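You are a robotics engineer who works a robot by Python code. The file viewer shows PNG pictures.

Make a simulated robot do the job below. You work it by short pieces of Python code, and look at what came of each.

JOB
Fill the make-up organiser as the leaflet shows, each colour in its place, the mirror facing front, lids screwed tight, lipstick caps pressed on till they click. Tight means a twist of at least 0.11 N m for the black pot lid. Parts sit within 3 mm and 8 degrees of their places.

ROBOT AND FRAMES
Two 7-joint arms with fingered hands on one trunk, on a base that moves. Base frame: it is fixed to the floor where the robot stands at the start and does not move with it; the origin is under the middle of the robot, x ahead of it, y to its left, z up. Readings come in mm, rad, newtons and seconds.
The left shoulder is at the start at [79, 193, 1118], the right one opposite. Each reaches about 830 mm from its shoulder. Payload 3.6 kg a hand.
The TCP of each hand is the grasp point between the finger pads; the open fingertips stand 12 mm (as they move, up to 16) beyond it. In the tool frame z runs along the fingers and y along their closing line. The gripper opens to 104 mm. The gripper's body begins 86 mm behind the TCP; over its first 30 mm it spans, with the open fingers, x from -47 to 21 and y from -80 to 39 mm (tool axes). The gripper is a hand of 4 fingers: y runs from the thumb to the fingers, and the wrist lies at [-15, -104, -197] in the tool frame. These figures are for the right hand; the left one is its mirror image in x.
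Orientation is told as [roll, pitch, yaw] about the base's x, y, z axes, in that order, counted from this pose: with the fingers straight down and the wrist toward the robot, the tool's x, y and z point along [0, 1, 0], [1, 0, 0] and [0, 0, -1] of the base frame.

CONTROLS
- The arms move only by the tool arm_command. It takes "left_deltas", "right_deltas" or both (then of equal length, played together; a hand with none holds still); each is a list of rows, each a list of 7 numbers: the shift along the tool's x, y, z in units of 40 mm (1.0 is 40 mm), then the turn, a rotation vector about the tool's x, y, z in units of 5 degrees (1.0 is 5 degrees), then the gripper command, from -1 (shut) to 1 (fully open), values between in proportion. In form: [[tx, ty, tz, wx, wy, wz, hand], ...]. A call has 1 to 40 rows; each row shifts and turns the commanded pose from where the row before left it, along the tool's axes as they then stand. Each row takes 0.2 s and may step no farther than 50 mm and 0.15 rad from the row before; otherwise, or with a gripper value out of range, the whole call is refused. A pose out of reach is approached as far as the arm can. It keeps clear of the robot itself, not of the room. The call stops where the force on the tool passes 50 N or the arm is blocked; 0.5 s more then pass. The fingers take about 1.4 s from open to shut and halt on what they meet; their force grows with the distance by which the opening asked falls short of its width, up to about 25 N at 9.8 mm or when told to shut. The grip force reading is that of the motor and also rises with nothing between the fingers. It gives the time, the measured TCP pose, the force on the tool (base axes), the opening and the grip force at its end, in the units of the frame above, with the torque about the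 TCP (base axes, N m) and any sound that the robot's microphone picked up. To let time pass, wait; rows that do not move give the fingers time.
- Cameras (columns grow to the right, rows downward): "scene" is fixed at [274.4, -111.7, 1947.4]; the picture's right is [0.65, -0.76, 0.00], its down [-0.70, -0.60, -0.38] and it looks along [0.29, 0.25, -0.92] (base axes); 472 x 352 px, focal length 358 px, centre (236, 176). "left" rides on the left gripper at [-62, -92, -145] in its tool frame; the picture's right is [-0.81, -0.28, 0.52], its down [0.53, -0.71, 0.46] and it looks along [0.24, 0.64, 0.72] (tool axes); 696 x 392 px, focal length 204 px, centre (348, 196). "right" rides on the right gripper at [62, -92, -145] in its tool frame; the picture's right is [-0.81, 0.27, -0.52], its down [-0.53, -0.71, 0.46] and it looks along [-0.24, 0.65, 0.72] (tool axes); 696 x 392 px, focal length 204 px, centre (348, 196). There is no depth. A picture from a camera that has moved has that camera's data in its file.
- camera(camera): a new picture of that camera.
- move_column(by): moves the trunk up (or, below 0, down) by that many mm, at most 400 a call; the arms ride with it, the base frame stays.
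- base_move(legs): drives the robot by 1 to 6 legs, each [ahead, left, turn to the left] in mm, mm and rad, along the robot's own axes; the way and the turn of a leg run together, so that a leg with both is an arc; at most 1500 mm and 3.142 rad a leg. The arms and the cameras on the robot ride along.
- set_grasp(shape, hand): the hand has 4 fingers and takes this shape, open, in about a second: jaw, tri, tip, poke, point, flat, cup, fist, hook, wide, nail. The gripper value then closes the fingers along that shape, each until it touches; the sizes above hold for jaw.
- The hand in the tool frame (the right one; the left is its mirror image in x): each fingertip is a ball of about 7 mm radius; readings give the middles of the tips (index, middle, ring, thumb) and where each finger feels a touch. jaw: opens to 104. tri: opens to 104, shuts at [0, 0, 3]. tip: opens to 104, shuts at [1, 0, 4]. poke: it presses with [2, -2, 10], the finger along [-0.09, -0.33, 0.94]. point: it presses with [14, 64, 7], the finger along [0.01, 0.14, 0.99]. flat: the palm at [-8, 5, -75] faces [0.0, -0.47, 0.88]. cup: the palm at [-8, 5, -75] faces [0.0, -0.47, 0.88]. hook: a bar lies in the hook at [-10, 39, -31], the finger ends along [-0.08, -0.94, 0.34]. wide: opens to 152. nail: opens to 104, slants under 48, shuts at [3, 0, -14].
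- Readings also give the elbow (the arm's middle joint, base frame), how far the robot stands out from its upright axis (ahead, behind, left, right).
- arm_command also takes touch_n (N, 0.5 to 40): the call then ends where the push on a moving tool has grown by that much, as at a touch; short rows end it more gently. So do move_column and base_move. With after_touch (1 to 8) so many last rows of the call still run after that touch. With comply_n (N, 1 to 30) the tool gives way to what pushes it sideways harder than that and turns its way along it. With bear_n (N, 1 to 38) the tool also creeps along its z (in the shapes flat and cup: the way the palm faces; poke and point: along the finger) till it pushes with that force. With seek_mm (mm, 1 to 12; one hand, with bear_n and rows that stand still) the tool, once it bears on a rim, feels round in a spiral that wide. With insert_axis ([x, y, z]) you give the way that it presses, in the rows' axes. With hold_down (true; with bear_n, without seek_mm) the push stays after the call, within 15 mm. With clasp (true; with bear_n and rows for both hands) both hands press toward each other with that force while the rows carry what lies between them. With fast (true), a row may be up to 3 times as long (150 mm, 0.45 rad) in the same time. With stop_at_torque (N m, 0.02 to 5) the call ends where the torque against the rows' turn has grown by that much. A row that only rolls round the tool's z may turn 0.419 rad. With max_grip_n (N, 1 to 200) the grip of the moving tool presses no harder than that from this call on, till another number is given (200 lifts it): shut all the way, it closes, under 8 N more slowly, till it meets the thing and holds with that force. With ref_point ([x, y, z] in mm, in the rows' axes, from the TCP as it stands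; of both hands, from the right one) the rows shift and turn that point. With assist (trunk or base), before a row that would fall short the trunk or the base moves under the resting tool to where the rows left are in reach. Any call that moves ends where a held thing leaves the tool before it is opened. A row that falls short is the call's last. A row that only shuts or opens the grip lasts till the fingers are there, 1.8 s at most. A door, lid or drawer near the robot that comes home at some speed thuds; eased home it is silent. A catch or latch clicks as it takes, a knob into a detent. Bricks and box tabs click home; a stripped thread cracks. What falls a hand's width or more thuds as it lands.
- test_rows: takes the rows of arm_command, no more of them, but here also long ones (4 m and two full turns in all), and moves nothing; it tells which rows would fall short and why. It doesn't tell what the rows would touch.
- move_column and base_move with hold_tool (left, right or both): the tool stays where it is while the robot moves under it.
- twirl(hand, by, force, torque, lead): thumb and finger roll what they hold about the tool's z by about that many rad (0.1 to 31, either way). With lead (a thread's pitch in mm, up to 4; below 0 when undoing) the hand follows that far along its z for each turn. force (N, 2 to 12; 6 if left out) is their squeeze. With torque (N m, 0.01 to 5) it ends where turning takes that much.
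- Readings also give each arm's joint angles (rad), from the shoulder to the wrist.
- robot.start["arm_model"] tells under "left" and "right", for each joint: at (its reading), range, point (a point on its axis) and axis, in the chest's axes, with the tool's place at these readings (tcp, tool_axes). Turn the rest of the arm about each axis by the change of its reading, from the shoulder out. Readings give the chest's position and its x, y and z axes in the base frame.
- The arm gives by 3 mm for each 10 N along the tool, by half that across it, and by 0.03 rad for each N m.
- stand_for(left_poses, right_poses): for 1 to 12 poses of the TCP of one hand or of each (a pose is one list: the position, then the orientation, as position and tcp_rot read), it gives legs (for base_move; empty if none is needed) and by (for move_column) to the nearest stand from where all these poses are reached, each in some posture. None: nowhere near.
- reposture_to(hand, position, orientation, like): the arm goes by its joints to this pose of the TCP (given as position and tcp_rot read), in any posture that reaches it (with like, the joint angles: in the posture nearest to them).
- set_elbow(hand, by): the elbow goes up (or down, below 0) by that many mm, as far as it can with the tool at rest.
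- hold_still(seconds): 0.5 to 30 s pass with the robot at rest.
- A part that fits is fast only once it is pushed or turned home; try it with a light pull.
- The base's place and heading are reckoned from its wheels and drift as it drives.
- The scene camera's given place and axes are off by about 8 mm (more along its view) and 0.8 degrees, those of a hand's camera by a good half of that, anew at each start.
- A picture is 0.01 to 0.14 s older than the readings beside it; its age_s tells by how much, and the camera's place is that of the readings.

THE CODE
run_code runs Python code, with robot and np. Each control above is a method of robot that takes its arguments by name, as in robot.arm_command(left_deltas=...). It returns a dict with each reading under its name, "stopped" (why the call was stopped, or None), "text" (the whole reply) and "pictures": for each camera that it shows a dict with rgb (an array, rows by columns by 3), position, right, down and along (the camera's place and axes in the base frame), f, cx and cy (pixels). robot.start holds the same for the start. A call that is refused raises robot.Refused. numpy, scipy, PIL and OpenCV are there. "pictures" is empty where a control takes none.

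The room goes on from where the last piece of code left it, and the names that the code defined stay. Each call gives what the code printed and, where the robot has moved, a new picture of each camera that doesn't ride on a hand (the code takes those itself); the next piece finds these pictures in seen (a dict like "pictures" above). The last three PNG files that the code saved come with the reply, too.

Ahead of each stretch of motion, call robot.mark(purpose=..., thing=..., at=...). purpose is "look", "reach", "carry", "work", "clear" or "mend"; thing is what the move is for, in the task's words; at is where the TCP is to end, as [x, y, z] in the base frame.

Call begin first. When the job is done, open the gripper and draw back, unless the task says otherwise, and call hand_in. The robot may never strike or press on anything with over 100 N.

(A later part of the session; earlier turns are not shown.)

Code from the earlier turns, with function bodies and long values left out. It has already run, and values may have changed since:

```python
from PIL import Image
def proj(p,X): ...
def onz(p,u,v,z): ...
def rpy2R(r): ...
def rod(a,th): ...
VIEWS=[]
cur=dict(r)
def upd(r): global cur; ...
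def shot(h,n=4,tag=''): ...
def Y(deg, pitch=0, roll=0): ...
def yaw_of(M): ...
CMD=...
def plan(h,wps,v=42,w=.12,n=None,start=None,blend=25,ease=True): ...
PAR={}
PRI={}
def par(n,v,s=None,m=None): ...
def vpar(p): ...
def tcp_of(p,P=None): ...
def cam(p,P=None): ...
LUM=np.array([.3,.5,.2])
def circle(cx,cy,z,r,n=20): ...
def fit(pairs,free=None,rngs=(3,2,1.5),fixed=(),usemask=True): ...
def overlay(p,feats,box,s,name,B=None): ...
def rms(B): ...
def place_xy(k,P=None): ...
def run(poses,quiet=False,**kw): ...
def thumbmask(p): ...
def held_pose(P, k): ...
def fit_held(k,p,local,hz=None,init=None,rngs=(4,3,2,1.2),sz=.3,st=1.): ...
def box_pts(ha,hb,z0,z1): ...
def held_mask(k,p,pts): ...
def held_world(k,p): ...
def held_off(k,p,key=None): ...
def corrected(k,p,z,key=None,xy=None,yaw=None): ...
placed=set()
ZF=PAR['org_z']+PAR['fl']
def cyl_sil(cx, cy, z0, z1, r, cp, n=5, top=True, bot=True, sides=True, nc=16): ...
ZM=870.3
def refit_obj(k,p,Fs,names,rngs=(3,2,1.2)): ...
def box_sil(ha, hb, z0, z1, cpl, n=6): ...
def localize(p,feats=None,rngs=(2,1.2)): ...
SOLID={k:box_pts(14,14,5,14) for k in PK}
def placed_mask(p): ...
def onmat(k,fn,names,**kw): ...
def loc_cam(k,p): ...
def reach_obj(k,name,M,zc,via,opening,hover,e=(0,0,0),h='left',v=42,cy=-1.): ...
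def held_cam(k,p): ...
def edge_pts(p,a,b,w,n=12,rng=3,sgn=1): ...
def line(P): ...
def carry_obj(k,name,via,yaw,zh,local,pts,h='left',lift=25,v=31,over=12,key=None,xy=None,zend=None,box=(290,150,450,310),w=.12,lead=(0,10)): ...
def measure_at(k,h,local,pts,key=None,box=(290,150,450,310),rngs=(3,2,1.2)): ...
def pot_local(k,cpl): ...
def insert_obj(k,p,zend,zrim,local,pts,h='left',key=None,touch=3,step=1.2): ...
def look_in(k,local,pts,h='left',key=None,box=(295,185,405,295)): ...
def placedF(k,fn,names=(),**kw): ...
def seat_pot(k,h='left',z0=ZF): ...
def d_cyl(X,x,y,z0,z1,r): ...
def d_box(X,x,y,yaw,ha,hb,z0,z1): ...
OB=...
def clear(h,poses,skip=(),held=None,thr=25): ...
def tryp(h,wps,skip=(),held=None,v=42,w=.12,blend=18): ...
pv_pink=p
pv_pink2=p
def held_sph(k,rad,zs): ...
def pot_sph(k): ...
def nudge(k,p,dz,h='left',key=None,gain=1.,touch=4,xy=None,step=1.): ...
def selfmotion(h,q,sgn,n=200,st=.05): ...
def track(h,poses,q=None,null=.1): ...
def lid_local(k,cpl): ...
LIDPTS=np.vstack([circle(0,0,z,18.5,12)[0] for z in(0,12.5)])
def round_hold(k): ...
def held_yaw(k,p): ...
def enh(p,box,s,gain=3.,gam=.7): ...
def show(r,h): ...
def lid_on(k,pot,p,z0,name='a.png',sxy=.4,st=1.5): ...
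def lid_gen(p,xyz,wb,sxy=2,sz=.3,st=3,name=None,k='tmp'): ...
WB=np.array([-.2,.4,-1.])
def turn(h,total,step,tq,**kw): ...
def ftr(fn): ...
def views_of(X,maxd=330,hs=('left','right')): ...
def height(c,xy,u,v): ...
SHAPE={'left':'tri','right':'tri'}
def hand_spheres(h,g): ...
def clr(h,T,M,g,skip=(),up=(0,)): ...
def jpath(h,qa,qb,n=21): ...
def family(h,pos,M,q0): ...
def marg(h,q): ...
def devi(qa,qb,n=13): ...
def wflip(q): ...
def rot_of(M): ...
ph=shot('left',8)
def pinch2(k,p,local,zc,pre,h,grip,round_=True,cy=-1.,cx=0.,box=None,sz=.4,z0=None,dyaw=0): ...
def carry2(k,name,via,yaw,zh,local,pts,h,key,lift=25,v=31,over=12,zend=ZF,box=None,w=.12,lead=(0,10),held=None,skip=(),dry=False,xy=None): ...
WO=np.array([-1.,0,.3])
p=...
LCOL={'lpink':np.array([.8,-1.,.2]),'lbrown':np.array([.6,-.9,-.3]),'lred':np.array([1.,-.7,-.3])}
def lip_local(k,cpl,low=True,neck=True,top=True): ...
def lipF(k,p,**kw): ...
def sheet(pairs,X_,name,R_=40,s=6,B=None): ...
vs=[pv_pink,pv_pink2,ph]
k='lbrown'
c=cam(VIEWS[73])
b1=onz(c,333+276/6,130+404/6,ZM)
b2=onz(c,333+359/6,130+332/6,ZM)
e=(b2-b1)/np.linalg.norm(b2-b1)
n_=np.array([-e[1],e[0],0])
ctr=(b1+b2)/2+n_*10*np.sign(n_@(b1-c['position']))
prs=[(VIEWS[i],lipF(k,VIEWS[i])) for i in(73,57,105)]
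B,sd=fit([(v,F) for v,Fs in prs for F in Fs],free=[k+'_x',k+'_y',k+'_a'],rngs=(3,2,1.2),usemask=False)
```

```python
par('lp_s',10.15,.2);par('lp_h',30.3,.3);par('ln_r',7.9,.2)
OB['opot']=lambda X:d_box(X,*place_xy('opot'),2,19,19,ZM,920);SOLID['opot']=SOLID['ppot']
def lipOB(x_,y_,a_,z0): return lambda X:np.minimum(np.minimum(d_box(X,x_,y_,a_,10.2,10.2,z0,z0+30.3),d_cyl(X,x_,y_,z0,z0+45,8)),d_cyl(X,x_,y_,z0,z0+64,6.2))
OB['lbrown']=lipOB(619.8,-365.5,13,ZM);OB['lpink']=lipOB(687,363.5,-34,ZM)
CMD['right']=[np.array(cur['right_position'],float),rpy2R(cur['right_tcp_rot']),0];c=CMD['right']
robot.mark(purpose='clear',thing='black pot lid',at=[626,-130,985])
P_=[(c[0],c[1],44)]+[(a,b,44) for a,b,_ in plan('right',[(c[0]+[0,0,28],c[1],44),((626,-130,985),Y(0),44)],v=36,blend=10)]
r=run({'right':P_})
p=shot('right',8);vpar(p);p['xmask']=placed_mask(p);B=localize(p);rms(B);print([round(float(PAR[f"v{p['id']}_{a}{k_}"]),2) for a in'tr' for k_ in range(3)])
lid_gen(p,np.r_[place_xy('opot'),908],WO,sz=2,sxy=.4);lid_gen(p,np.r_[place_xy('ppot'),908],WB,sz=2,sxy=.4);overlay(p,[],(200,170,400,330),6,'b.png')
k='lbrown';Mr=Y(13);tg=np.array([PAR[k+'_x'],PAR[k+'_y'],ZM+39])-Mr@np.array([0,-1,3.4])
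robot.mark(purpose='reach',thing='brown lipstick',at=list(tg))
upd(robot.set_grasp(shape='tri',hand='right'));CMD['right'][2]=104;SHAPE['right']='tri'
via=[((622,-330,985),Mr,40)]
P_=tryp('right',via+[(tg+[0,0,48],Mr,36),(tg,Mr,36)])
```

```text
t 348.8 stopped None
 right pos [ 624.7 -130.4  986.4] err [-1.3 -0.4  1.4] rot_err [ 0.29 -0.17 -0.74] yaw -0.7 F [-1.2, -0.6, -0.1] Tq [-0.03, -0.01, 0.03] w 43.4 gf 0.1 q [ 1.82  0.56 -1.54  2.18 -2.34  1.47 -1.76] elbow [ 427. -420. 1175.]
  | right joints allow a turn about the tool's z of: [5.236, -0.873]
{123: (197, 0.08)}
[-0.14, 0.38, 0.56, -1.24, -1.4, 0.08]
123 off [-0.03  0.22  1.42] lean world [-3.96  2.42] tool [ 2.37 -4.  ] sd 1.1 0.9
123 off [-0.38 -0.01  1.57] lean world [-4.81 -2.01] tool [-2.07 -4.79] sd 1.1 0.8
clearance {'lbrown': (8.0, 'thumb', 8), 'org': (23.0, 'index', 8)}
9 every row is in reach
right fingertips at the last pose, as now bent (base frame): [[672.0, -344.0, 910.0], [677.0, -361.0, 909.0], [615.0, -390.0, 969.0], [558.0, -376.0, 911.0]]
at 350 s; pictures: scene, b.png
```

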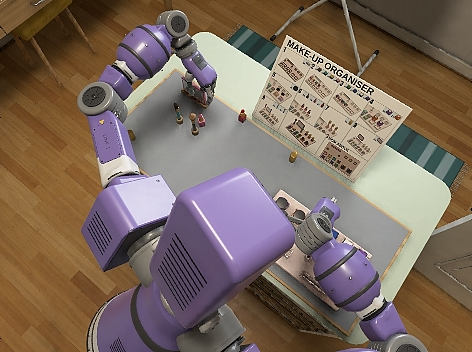

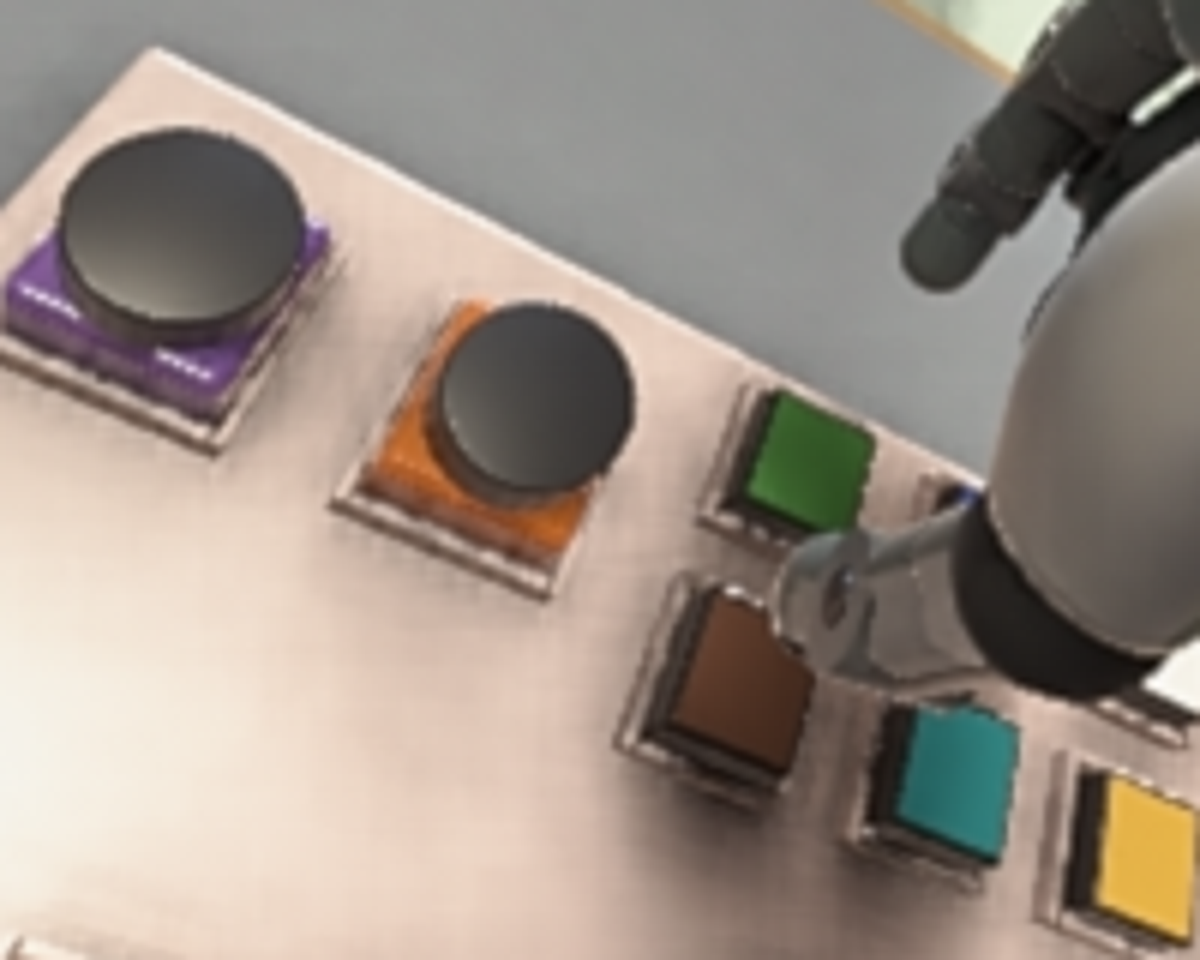

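```python
r=reach_obj('lbrown','brown lipstick',Mr,39,via,36,48,h='right',e=np.array([-1.5,0,0]))
p=shot('right',8);vpar(p);Fs=lipF(k,p);B,sd=refit_obj(k,p,Fs,[k+'_x',k+'_y',k+'_a'],rngs=(3,2,1.2));T,M=tcp_of(p)
print([round(PAR[k+'_'+n],2) for n in'xya'],T,yaw_of(M),[len(b['idx']) for b in B],cur['right_fingertips'])
overlay(p,Fs,(291,185,401,295),9,'a.png',B)
```

```text
t 353.3 stopped None
 right pos [ 618.9 -363.4  914.1] err [-3.36  1.86  0.9 ] rot_err [ 0.03 -0.4  -1.03] yaw 12.0 F [-0.4, 0.6, -0.2] Tq [-0.02, -0.02, -0.01] w 34.9 gf 0.0 q [ 1.71  1.18 -1.6   1.94 -2.05  0.75 -2.68] elbow [ 262. -514. 1180.]
  | right joints allow a turn about the tool's z of: [5.934, -0.175]
[np.float64(619.16), np.float64(-365.64), np.float64(11.32)] [ 618.6  -364.42  913.32] 11.947149213515127 [29, 15] [[9.4, 24.6, 4.3], [-9.4, 24.2, 3.9], [-24.9, -6.6, -54.9], [0.0, -25.3, 2.7]]
at 353 s; pictures: scene, a.png
```

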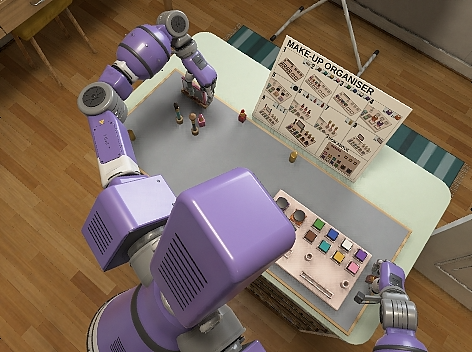

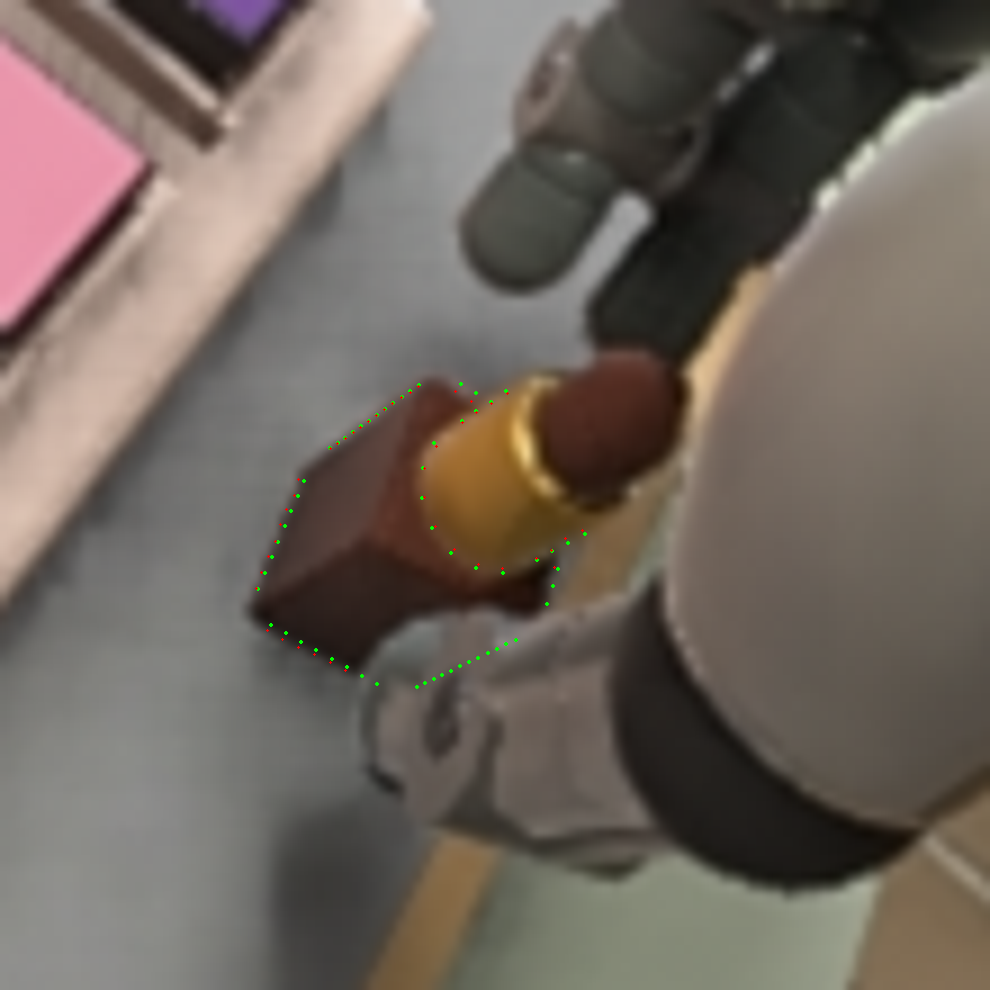

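```python
LIPPTS=np.vstack([box_pts(10.5,10.5,0,31),box_pts(7,7,31,65)])
p=pinch2('lbrown',p,lip_local,39.3,24,'right',12,round_=False,cy=1.2,box=(291,185,401,295))
```

```text
correction [-0.63 -1.47 -0.33]
t 354.8 stopped None
 right pos [ 618.2 -366.   913.9] err [-3.43  0.73  1.03] rot_err [ 0.02 -0.35 -1.14] yaw 11.9 F [-0.2, -0.2, 1.0] Tq [0.02, 0.0, 0.0] w 6.3 gf 8.6 q [ 1.71  1.18 -1.6   1.94 -2.04  0.74 -2.69] elbow [ 263. -513. 1181.]
  | right_touch: [[6.5, 6.1, 5.2], [-6.2, 7.0, 4.2], -, [-1.0, -7.0, 2.8]]
  | right joints allow a turn about the tool's z of: [5.934, -0.175]
[[9.4, 9.1, 3.9], [-9.1, 10.2, 3.4], [-25.7, -7.8, -57.1], [-0.9, -13.8, 2.6]]
lbrown in hand: x 0.57(0.18) y -1.60(0.24) z 42.77(0.39) a 3.89(1.32) rx -0.05(0.28) ry 0.55(0.25) n 36 res 0.12
at 355 s; pictures: scene, a.png
```

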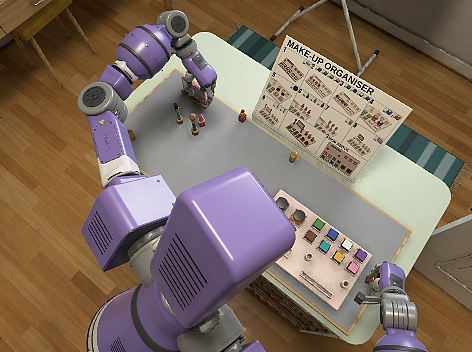

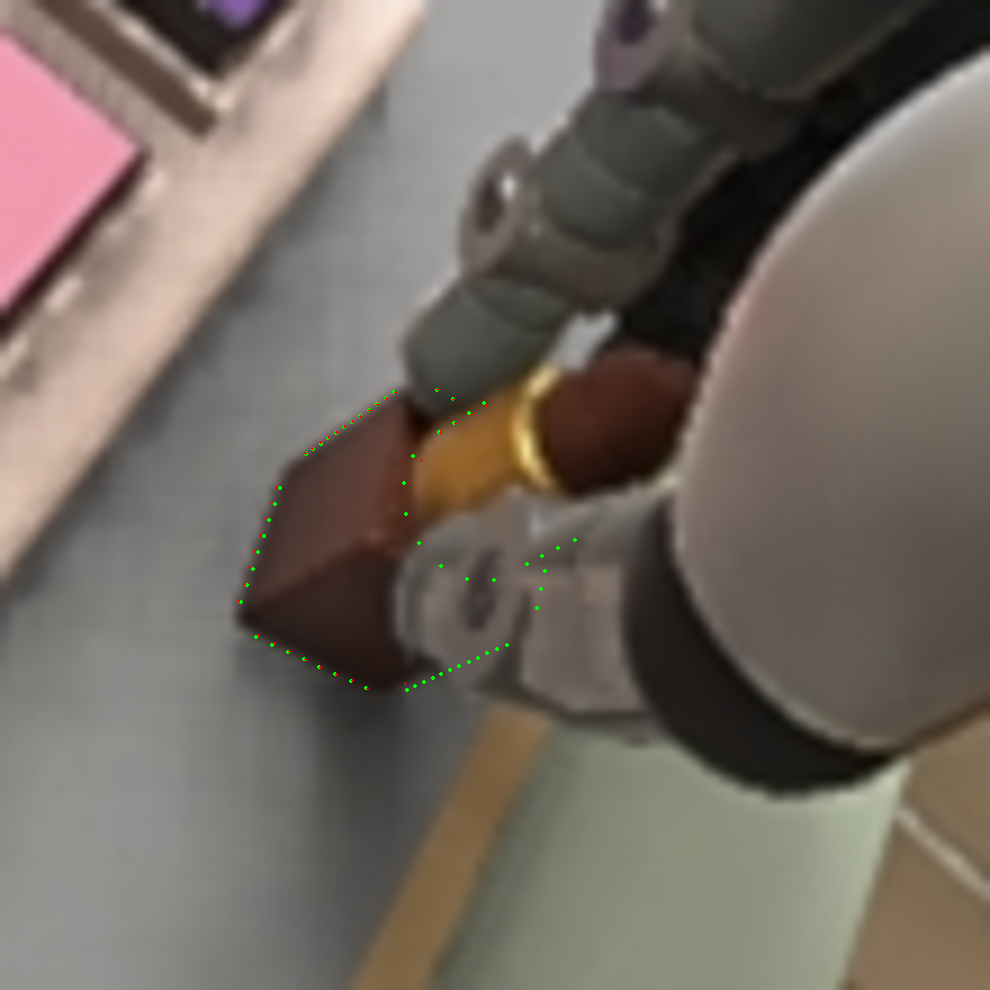

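```python
p_pre=VIEWS[p['id']-1]
par('lr_r',7.2,.5);par('lr_h',45,1);par('lb_r',6.1,.4);par('lb_h',54,2)
def ring(P): return circle(0,0,P['lr_h'],P['lr_r'],28)
def near_half(cpl,fn,c=0.):
    X,Tn,O=fn(PAR);d=cpl[:2]/np.linalg.norm(cpl[:2]);kp=O[:,:2]@d>c
    return lambda P:tuple(a[kp] for a in fn(P))
def lip_local(k,cpl,low=True,neck=True,top=True,_old=lip_local):
    out=_old(k,cpl,low,neck,top)
    out.append((near_half(cpl,ring,.1),dict(w=np.array([.4,.6,0]),kind='ridge',minc=15)))
    out.append((near_half(cpl,lambda P:circle(0,0,P['lr_h'],P['lb_r'],28),0),dict(w=np.array([0,-1.,.3]),minc=15)))
    return out
def lipF(k,p,**kw): return [onmat(k,fn,['lp_s','lp_h','ln_r','ln_h','lr_r','lr_h','lb_r'],**kw_) for fn,kw_ in lip_local(k,loc_cam(k,p),**kw)]
prs=[(p_pre,lipF('lbrown',p_pre)),(VIEWS[73],lipF('lbrown',VIEWS[73]))]
p_pre['xmask']=thumbmask(p_pre)
B,sd=fit([(v,F) for v,Fs in prs[:1] for F in Fs],free=['lbrown_x','lbrown_y','lbrown_a','lr_r','lr_h','lb_r'],rngs=(2,1.2),usemask=False);print({n:round(PAR[n],2) for n in sd})
a=np.array(overlay(p_pre,prs[0][1],(310,205,380,275),11,None,B))
for n in('rx','ry'): PRI[k+'_h'+n]=(0,4)
Fs,B=fit_held(k,p,lip_local(k,held_cam(k,p)),rngs=(3,2,1.2))
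Image.fromarray(np.hstack([a,np.array(overlay(p,Fs,(310,205,380,275),11,None,B))])).save('a.png')
```

```text
{'lbrown_x': np.float64(619.21), 'lbrown_y': np.float64(-365.87), 'lbrown_a': np.float64(14.77), 'lr_r': np.float64(7.1), 'lr_h': np.float64(48.23), 'lb_r': np.float64(6.29)}
lbrown in hand: x 0.93(0.18) y -1.63(0.23) z 42.92(0.39) a 3.84(1.34) rx 2.40(0.24) ry 2.92(0.22) n 62 res 0.11
at 355 s; pictures: a.png
```

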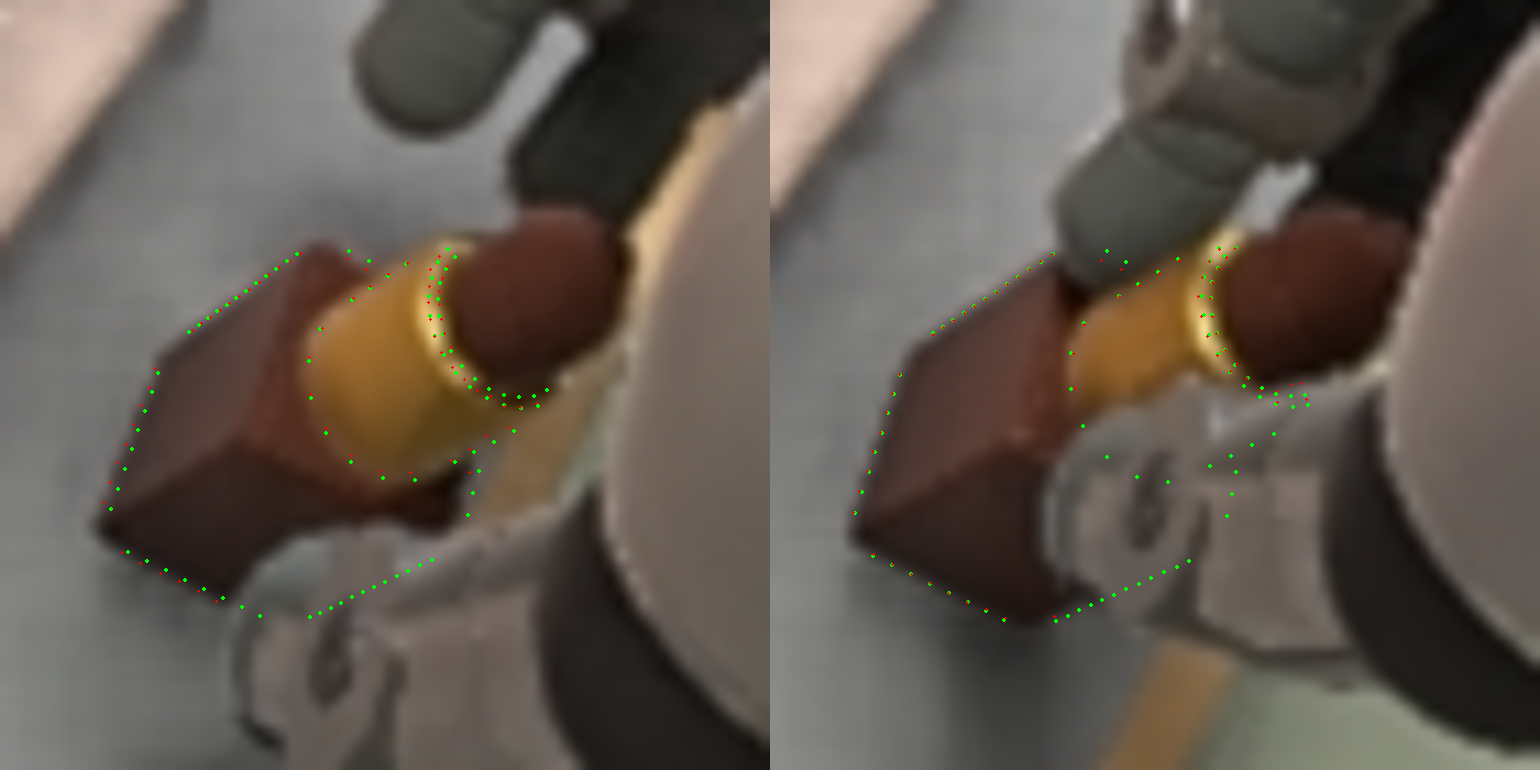

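```python
par('lr_h',46.5,2);par('lp_h',30.3,.6)
par('lbrown_x',619.8,3);par('lbrown_y',-365.5,3);par('lbrown_a',13,5)
prs=[(VIEWS[i],lipF('lbrown',VIEWS[i])) for i in(73,57,105)]
B,sd=fit([(v,F) for v,Fs in prs for F in Fs],free=['lbrown_x','lbrown_y','lbrown_a','lr_h','lp_h','lp_s'],rngs=(2,1.5,1.2),usemask=False);print({n:(round(PAR[n],2),round(sd[n],2)) for n in sd})
sheet(prs,(PAR['lbrown_x'],PAR['lbrown_y'],900),'b.png',35,7,B)
par('lr_h',PAR['lr_h'],.1);par('lp_h',PAR['lp_h'],.1);par('ln_h',PAR['lr_h'],.1)
i=p_pre['id'];PRI[f'v{i}_t2']=(0,2);Fs=lipF('lbrown',p_pre)
B,sd=fit([(p_pre,F) for F in Fs],free=['lbrown_x','lbrown_y','lbrown_a',f'v{i}_t2'],rngs=(2,1.5,1.2),usemask=False);print({n:(round(PAR[n],2),round(sd[n],2)) for n in sd})
a=np.array(overlay(p_pre,Fs,(310,205,380,275),11,None,B))
hz=tcp_of(p)[0][2]+PAR[f'v{i}_t2']-ZM;par(k+'_hz',hz,.4)
Fs,B=fit_held(k,p,lip_local(k,held_cam(k,p)),rngs=(3,2,1.2))
Image.fromarray(np.hstack([a,np.array(overlay(p,Fs,(310,205,380,275),11,None,B))])).save('a.png')
```

```text
{'lbrown_x': (np.float64(619.9), np.float64(0.05)), 'lbrown_y': (np.float64(-365.27), np.float64(0.07)), 'lbrown_a': (np.float64(13.41), np.float64(0.47)), 'lr_h': (np.float64(48.47), np.float64(0.09)), 'lp_h': (np.float64(31.2), np.float64(0.16)), 'lp_s': (np.float64(10.27), np.float64(0.06))}
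{'lbrown_x': (np.float64(618.39), np.float64(0.5)), 'lbrown_y': (np.float64(-365.49), np.float64(0.21)), 'lbrown_a': (np.float64(10.47), np.float64(1.28)), 'v124_t2': (np.float64(-0.97), np.float64(0.75))}
lbrown in hand: x 1.04(0.18) y -1.97(0.24) z 41.93(0.39) a 2.39(1.32) rx 1.85(0.25) ry 2.43(0.22) n 57 res 0.12
at 355 s; pictures: b.png, a.png
```

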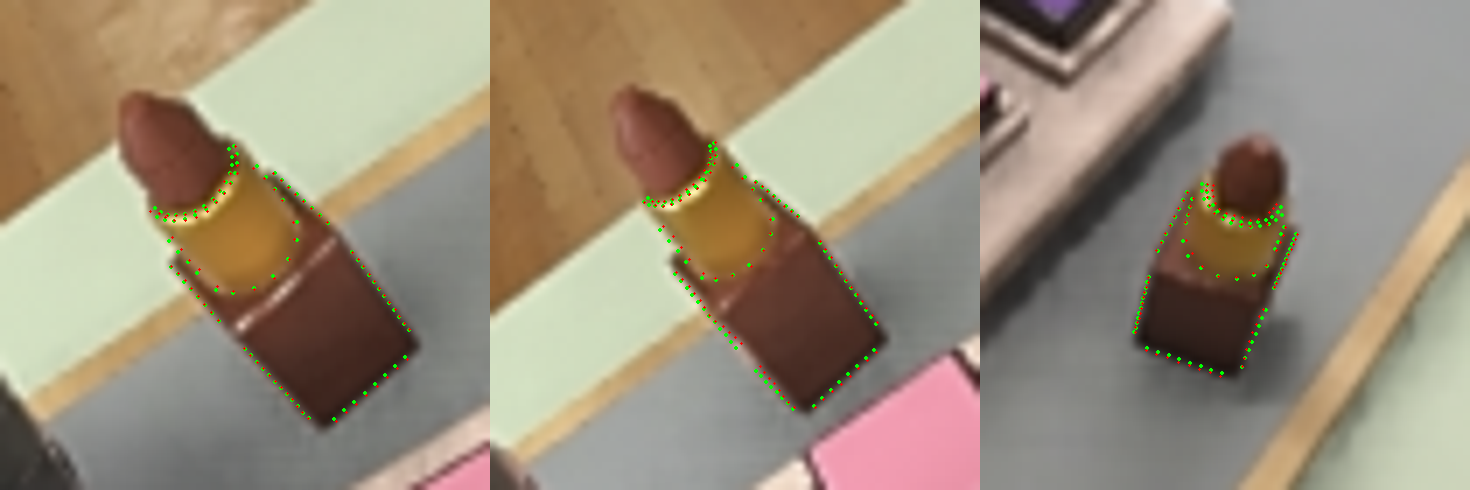

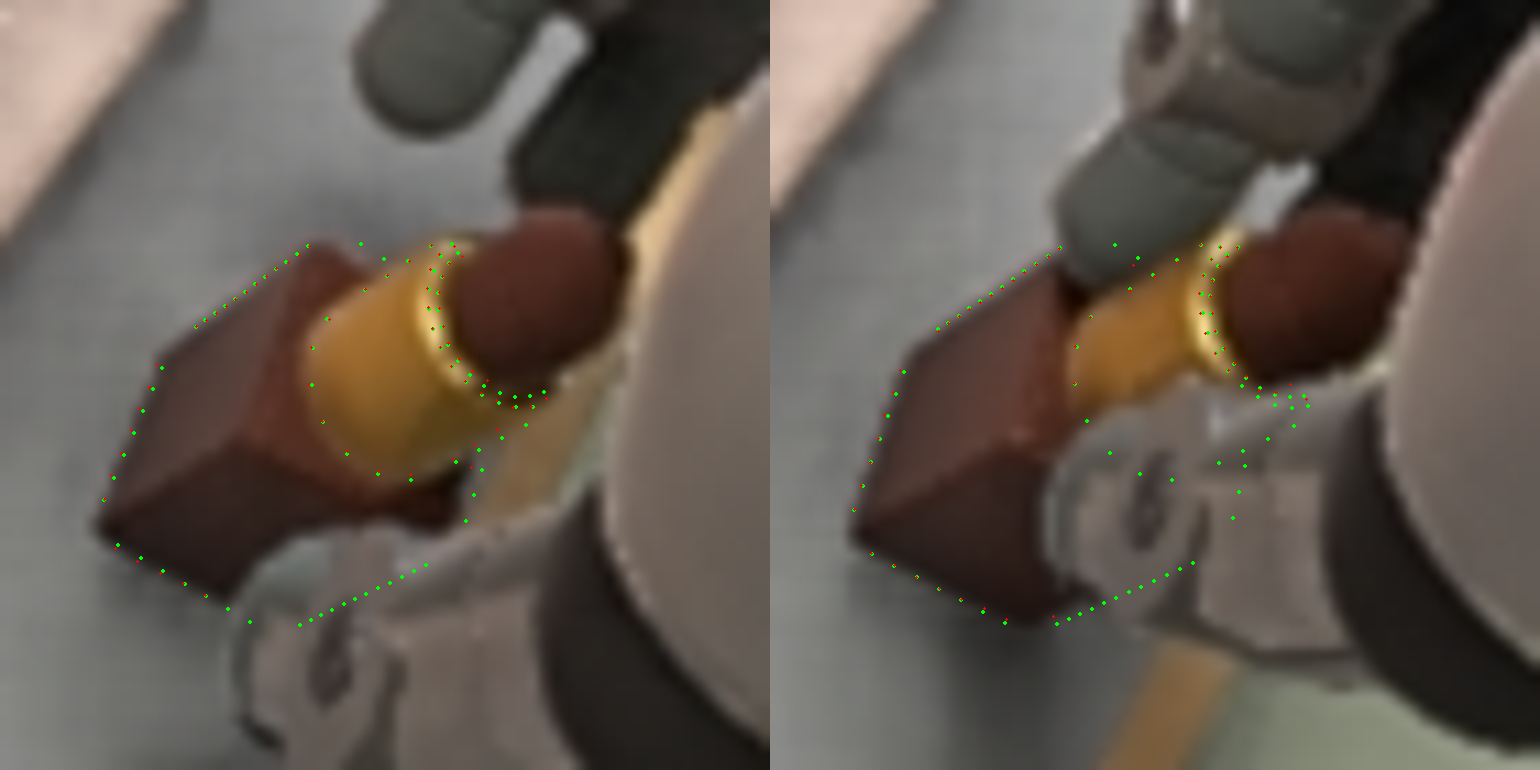

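```python
par('lp_h',30.4,.1);par('lp_s',10.2,.1);par('lr_h',48.2,.1);par('ln_h',48,.1);par(k+'_hz',42.7,.4)
Fs,B=fit_held(k,p,lip_local(k,held_cam(k,p)),rngs=(2,1.2))
def lip_sph(k):
    t,Ro=held_pose(PAR,k);X=np.array([[a,b,z] for a in(-6,6) for b in(-6,6) for z in(5,25)],float);return t+X@Ro.T,np.full(len(X),5.2),12
OB['lred']=lipOB(793.6,269.4,0,ZM)
p=carry2('lbrown','brown lipstick',[((590,-300,970),Y(8),0),((535,-130,970),Y(2),0)],PAR['org_a'],907.5,lip_local,LIPPTS,'right','lbrown',lift=45,over=14,lead=(0,-12),held=lip_sph(k))
```

```text
lbrown in hand: x 0.88(0.17) y -1.59(0.23) z 42.90(0.39) a 3.31(1.30) rx 2.39(0.24) ry 2.87(0.22) n 60 res 0.12
clearance {'mat': (2.2, 'held', 0), 'org': (20.2, 'held', 0), 's_brK': (22.5, 'held', 4), 's_brT': (15.7, 'held', 8), 's_lred': (24.8, 'held', 11), 's_lpink': (20.5, 'held', 13), 's_lbrown': (7.8, 'held', 14)}
15 every row is in reach
right fingertips at the last pose, as now bent (base frame): [[530.0, -17.0, 947.0], [531.0, -35.0, 948.0], [510.0, -47.0, 1009.0], [508.0, -26.0, 948.0]]
t 358.4 stopped None
 right pos [520.8 -26.4 951.3] err [ 1.03  0.84 -0.12] rot_err [ 0.06 -0.13 -0.83] yaw -2.0 F [-0.6, 0.2, -0.8] Tq [0.0, 0.03, -0.01] w 5.7 gf 12.5 q [ 1.89  0.11 -1.81  2.33 -2.42  1.79 -1.17] elbow [ 494. -300. 1184.]
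  | right_touch: [[6.1, 5.7, 3.9], [-5.8, 7.5, 3.8], -, [-1.0, -6.5, 3.2]]
  | right joints allow a turn about the tool's z of: [4.712, -1.396]
{126: (184, 0.16)}
lbrown in hand: x -1.35(0.25) y -0.63(0.24) z 42.73(0.40) a 7.65(1.68) rx 2.21(0.31) ry -0.24(0.38) n 34 res 0.08
off from place [ 3.26 -1.27]  z 908.7  yaw off 3.59 tilt [-0.44  2.98]
[-1.03, 0.52, 0.4, 0.98, -3.32, 2.99] [[9.2, 8.5, 3.8], [-8.8, 9.9, 4.0], [-24.6, -4.0, -66.1], [0.2, -12.1, 3.1]]
at 358 s; pictures: scene, a.png
```

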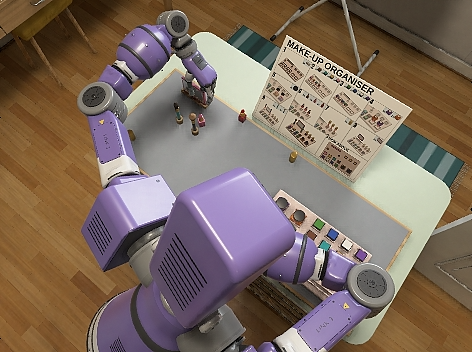

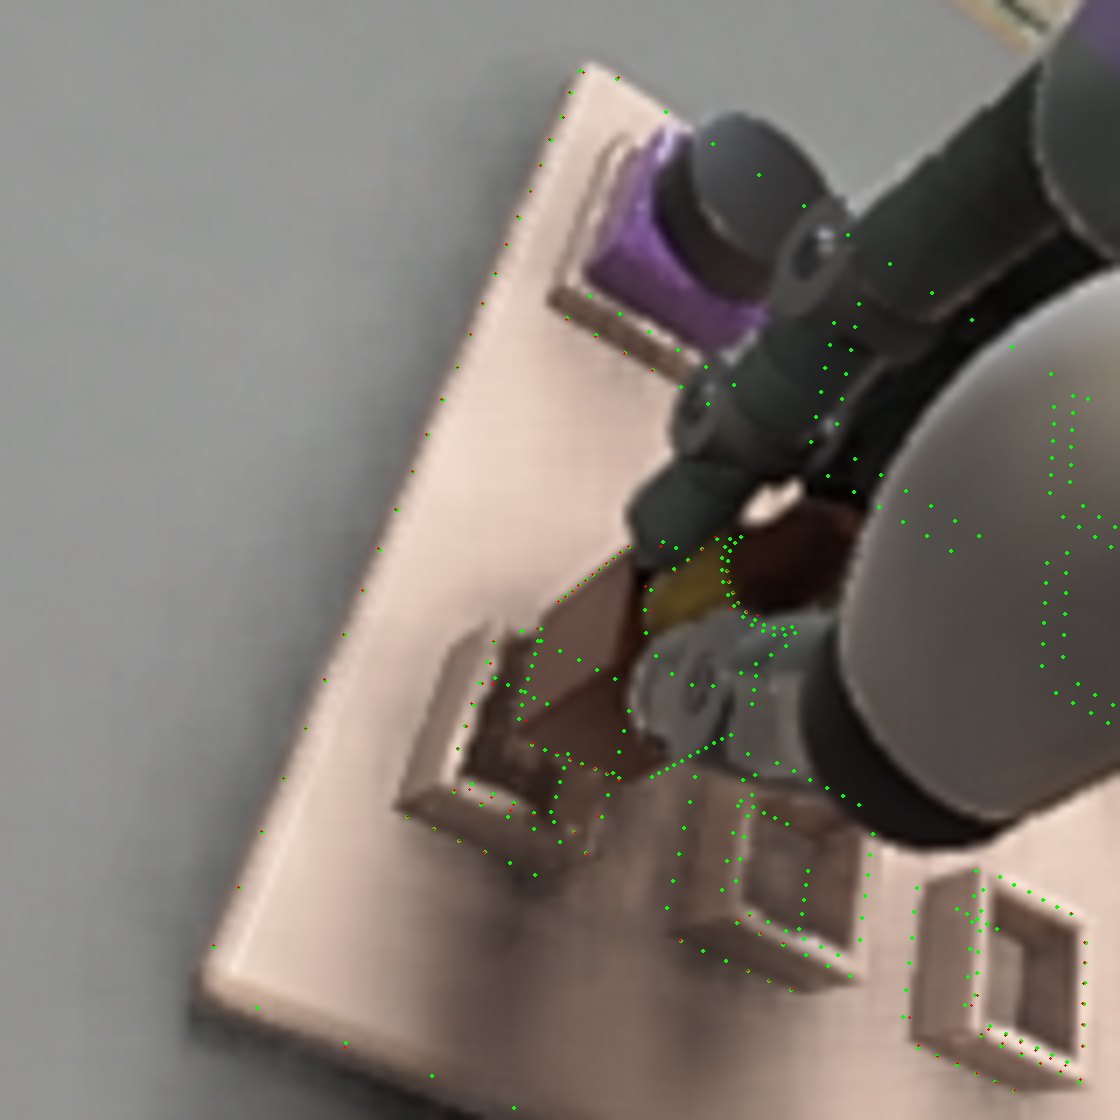

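```python
p=shot('right',24);vpar(p);p['xmask']=held_mask(k,p,LIPPTS)|placed_mask(p);B=localize(p);rms(B)
def faceF(axis,sgn,w,minc=3,n=8):
    # outline of one side face of the lipstick body; O points out of the face
    def f(P):
        s,h_=P['lp_s']-.1,P['lp_h'];nrm=np.zeros(3);nrm[axis]=sgn;t=np.cross([0,0,1.],nrm);u=np.linspace(-.75,.75,n)[:,None];Z=np.array([0,0,1.])
        X=np.vstack([nrm*s+t*s*u+Z*.2,nrm*s+t*s*u+Z*(h_-.4),nrm*s+t*(s-.3)+Z*h_/2*(1+u),nrm*s-t*(s-.3)+Z*h_/2*(1+u)])
        Tn=np.repeat([t,t,Z,Z],n,0);O=np.repeat([-Z,Z,t,-t],n,0);return X,Tn,O
    return f,dict(w=w,minc=minc)
cpl=held_cam(k,p);print(cpl)
f,kw=faceF(1,1,LUM);fa=lambda P:tuple(a[np.r_[0:16,16:24]] for a in f(P))
def loc2(k,cpl): return lip_local(k,cpl)+[(fa,kw)]
Fs,B=fit_held(k,p,loc2(k,cpl),rngs=(2,1.5,1.2));held_off(k,p)
q_=dict(p);q_['rgb']=np.clip(p['rgb']*2.2,0,255)
Image.fromarray(np.hstack([np.array(overlay(q_,[],(300,210,370,280),11,None)),np.array(overlay(q_,Fs,(300,210,370,280),11,None,[dict(b,p=q_) for b in B]))])).save('a.png')
```

```text
{127: (185, 0.17)}
[-88.61  77.35 183.73]
lbrown in hand: x -0.81(0.17) y -0.87(0.23) z 42.85(0.39) a 4.92(0.48) rx 2.79(0.28) ry 0.37(0.28) n 55 res 0.15
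off from place [ 3.05 -0.73]  z 908.5  yaw off 0.84 tilt [0.13 2.36]
at 358 s; pictures: a.png
```

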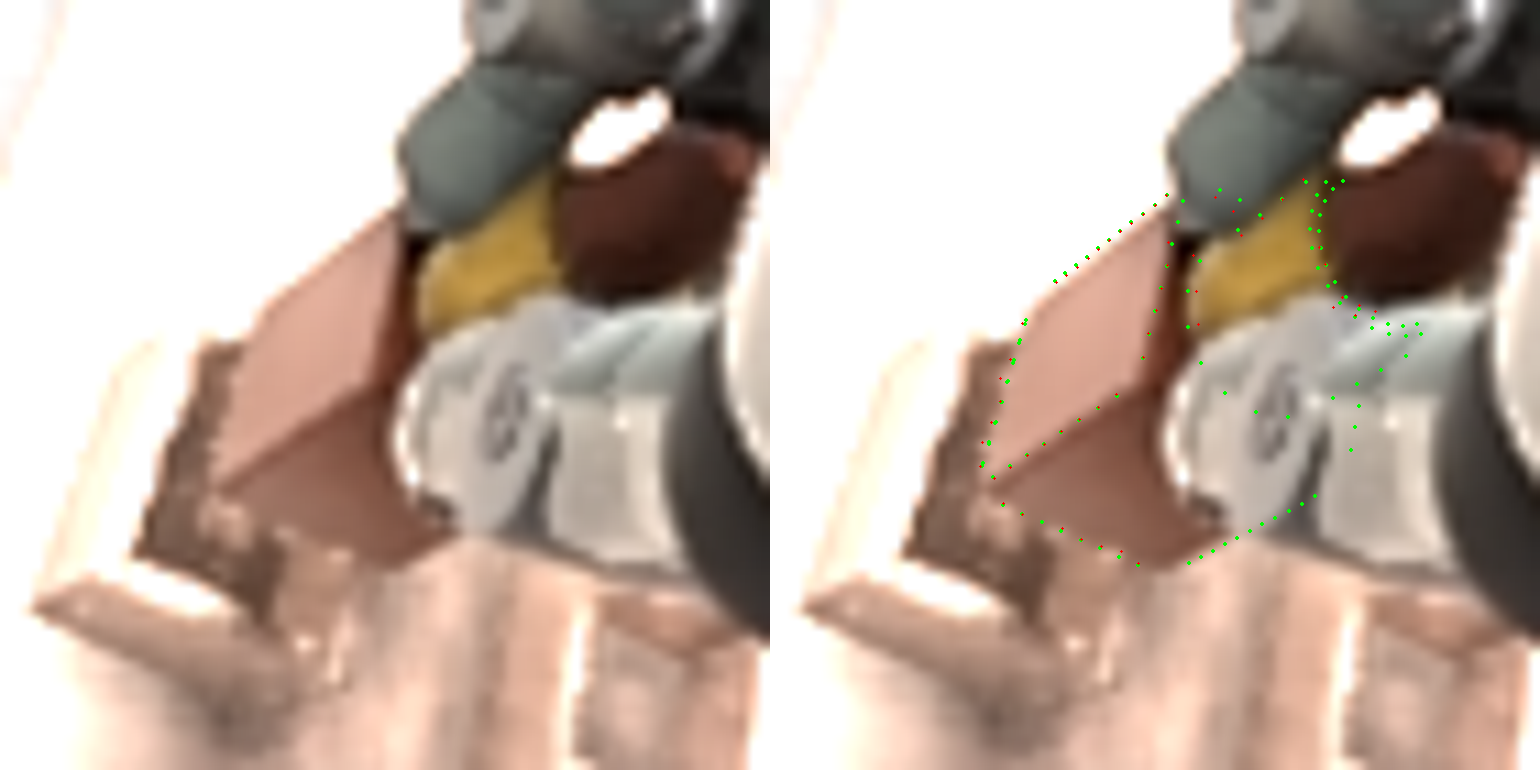

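```python
def insert2(k,p,zend,zrim,local,pts,h,key=None,touch=3,step=1.2,fast=None,yaw=None):
    tp,Mp=corrected(k,p,zend,key,yaw=yaw);top=tp+[0,0,zrim+1.2-zend];c=CMD[h];mid=np.array([top[0],top[1],(c[0][2]+top[2])/2])
    P_=[(mid,Mp,0),(top,Mp,0)];z=top[2]
    while z>tp[2]+.01:
        z=max(tp[2],z-(step if top[2]-z<4.5 or z-tp[2]<3.5 or not fast else fast));P_.append((np.r_[top[:2],z],Mp,0))
    r=run({h:P_},touch_n=touch)
    return look_in(k,local,pts,h,key,(295,185,405,295) if h=='left' else (291,185,401,295))
p=insert2('lbrown',p,885.6,900.4,loc2,LIPPTS,'right',fast=2.5)
```

```text
off from place [ 3.05 -0.73]  z 908.5  yaw off 0.84 tilt [0.13 2.36]
t 360.2 stopped stopped in row 6 (right hand): the force on the tool changed by as much as was asked; the commanded pose now lies on the row's line, as far along as the tool got
 right pos [516.7 -26.4 942.2] err [ 0.05  1.86 -0.16] rot_err [ 0.1  -0.12 -0.8 ] yaw -2.9 F [-0.4, 0.2, -0.1] Tq [-0.01, -0.01, -0.03] w 6.0 gf 12.0 q [ 1.87  0.14 -1.84  2.36 -2.47  1.77 -1.14] elbow [ 492. -307. 1178.]
  | right_touch: [[6.0, 6.0, 5.1], [-5.6, 7.4, 3.0], -, [-1.0, -7.5, 2.9]]
  | right joints allow a turn about the tool's z of: [4.712, -1.396]
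  | stopped in row 6 (right hand): the force on the tool changed by as much as was asked; the commanded pose now lies on the row's line, as far along as the tool got
{128: (157, 0.18)}
lbrown in hand: x -0.76(0.16) y -1.15(0.25) z 42.76(0.39) a 4.01(0.47) rx 3.59(0.29) ry 0.28(0.23) n 59 res 0.14
off from place [-0.61 -0.76]  z 900.0  yaw off -0.86 tilt [0.88 0.01]
at 360 s; pictures: scene, a.png
```

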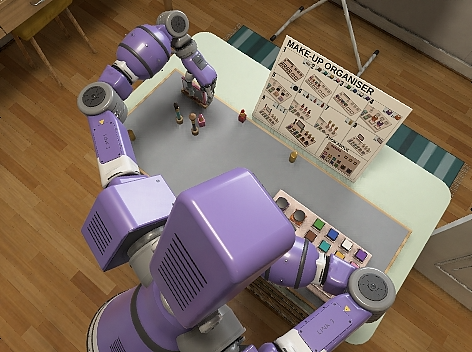

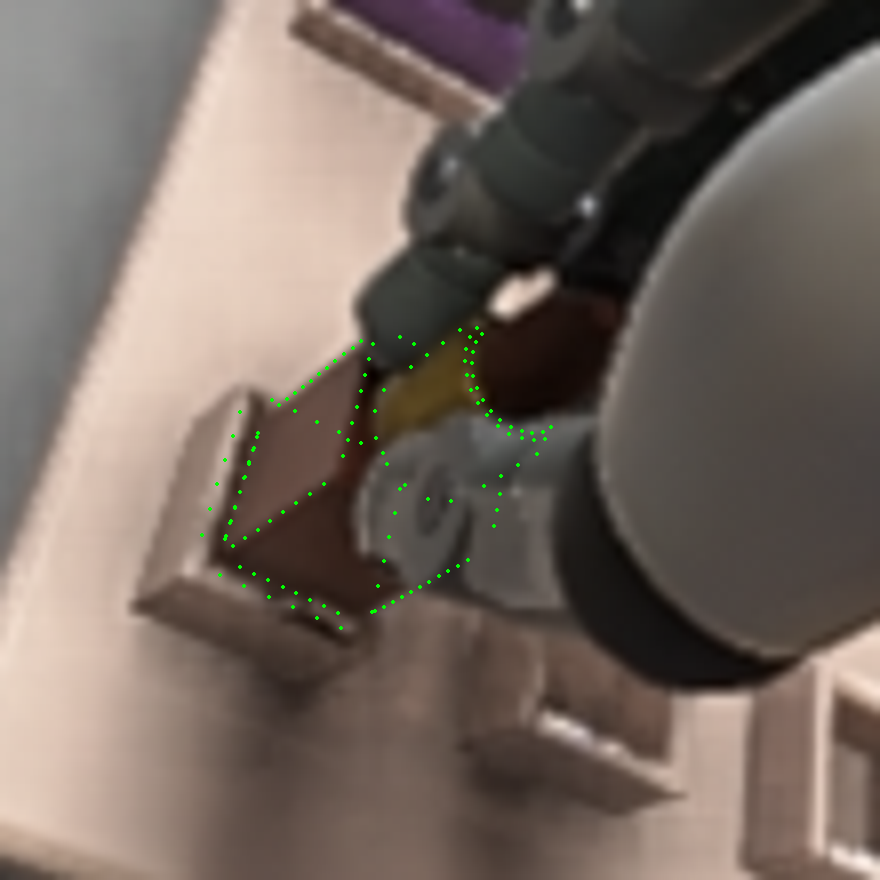

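```python
def nudge2(k,p,dz,h,key=None,gain=1.,touch=4,xy=None,extra=(0,0),fast=2.5,step=1.):
    X,W=held_world(k,p);off=X[:2]-(place_xy(key or k) if xy is None else xy);c=CMD[h];q=c[0]-np.r_[off*gain,0]+np.r_[extra,0];P_=[(q,c[1],0)];d=0
    while d<dz-.01:
        d=min(dz,d+(step if d<3 or dz-d<3.5 else fast));P_.append((q-[0,0,d],c[1],0))
    return run({h:P_},touch_n=touch)
r=nudge2('lbrown',p,14.3,'right',gain=1.2)
p=look_in('lbrown',loc2,LIPPTS,'right',None,(291,185,401,295))
```

```text
t 362.4 stopped None
 right pos [517.9 -26.  929.3] err [0.52 1.35 1.24] rot_err [ 0.09 -0.23 -0.68] yaw -2.8 F [-1.5, -0.6, 2.5] Tq [0.01, 0.0, 0.03] w 6.0 gf 11.9 q [ 1.85  0.13 -1.87  2.34 -2.51  1.75 -1.13] elbow [ 493. -303. 1167.]
  | right_touch: [[5.7, 6.0, 4.6], [-5.1, 7.1, 2.7], -, [-0.7, -6.7, 2.3]]
  | right joints allow a turn about the tool's z of: [4.712, -1.571]
{129: (129, 0.27)}
lbrown in hand: x -0.87(0.29) y -2.52(0.53) z 42.78(0.39) a 3.28(0.56) rx 6.29(0.62) ry 0.21(0.41) n 47 res 0.26
off from place [-1.59  0.48]  z 885.7  yaw off -1.70 tilt [ 3.52 -0.06]
at 362 s; pictures: scene, a.png
```

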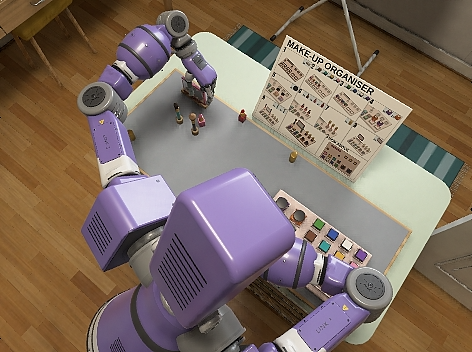

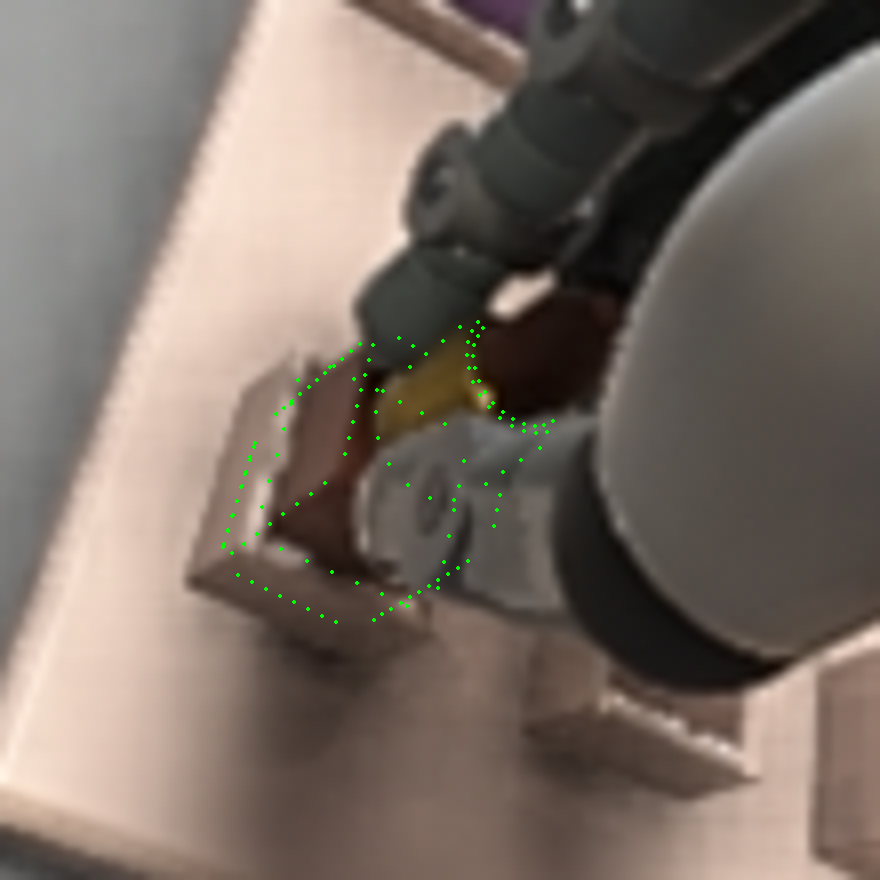

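```python
def lip_seat(k,p,name='a.png',z0=ZF):
    vpar(p);xy=place_xy(k);p['xmask']=placed_mask(p);B=localize(p);rms(B)
    par(k+'_px',xy[0],.5);par(k+'_py',xy[1],.5);par(k+'_pz',z0,3);par(k+'_pa',PAR['org_a'],2);par(k+'_prx',0,2);par(k+'_pry',0,2)
    cpl=rod([0,0,1],np.radians(PAR['org_a'])).T@(cam(p)['position']-np.r_[xy,z0]);Fs=[placedF(k,fn,**kw) for fn,kw in lip_local(k,cpl,low=False)]
    p['xmask']=thumbmask(p);B,sd=fit([(p,F) for F in Fs],free=Fs[0].names,rngs=(3,2,1.2),usemask=False)
    print(k,'off',np.array([PAR[k+'_px'],PAR[k+'_py']])-xy,'z %.1f(%.1f) yaw %.1f tilt %.1f %.1f'%(PAR[k+'_pz'],sd[k+'_pz'],PAR[k+'_pa']-PAR['org_a'],PAR[k+'_prx'],PAR[k+'_pry']))
    uv=proj(cam(p),np.r_[xy,z0+30]);overlay(p,Fs,(int(uv[0])-45,int(uv[1])-45,int(uv[0])+45,int(uv[1])+45),9,name,B)
c=CMD['right'];robot.mark(purpose='clear',thing='brown lipstick',at=[640,-340,1010])
r=run({'right':[(c[0],c[1],32)]})
placed.add('lbrown');SOLID['lbrown']=LIPPTS;SOLID['lpink']=LIPPTS;SOLID['lred']=LIPPTS
p=shot('right',12);lip_seat('lbrown',p)
OB['lbrown']=lipOB(*place_xy('lbrown'),2,ZF)
wp=[(c[0]+[0,0,50],c[1],32),((545,-90,1005),Y(0),32),((640,-340,1010),Y(0),32)];P_=tryp('right',wp)
```

```text
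t 363.8 stopped None
 right pos [518.  -24.7 928.6] err [0.62 2.65 0.54] rot_err [ 0.09 -0.23 -0.68] yaw -2.8 F [-0.1, -0.7, -0.6] Tq [-0.01, 0.0, 0.03] w 30.7 gf 0.0 q [ 1.85  0.13 -1.88  2.33 -2.51  1.75 -1.13] elbow [ 493. -303. 1167.]
  | left_mean force: [0.14, -0.09, 0.03]
  | right_mean force: [-0.4, -0.28, 1.02]
  | right joints allow a turn about the tool's z of: [4.712, -1.571]
{130: (131, 0.25)}
lbrown off [ 0.14 -0.35] z 883.5(0.8) yaw 0.8 tilt 1.4 1.3
clearance {'s_lbrown': (21.4, 'thumb', 0), 'lbrown': (7.4, 'thumb', 0)}
11 every row is in reach
right fingertips at the last pose, as now bent (base frame): [[660.0, -331.0, 1006.0], [660.0, -349.0, 1006.0], [629.0, -365.0, 1066.0], [613.0, -339.0, 1007.0]]
at 364 s; pictures: scene, a.png
```

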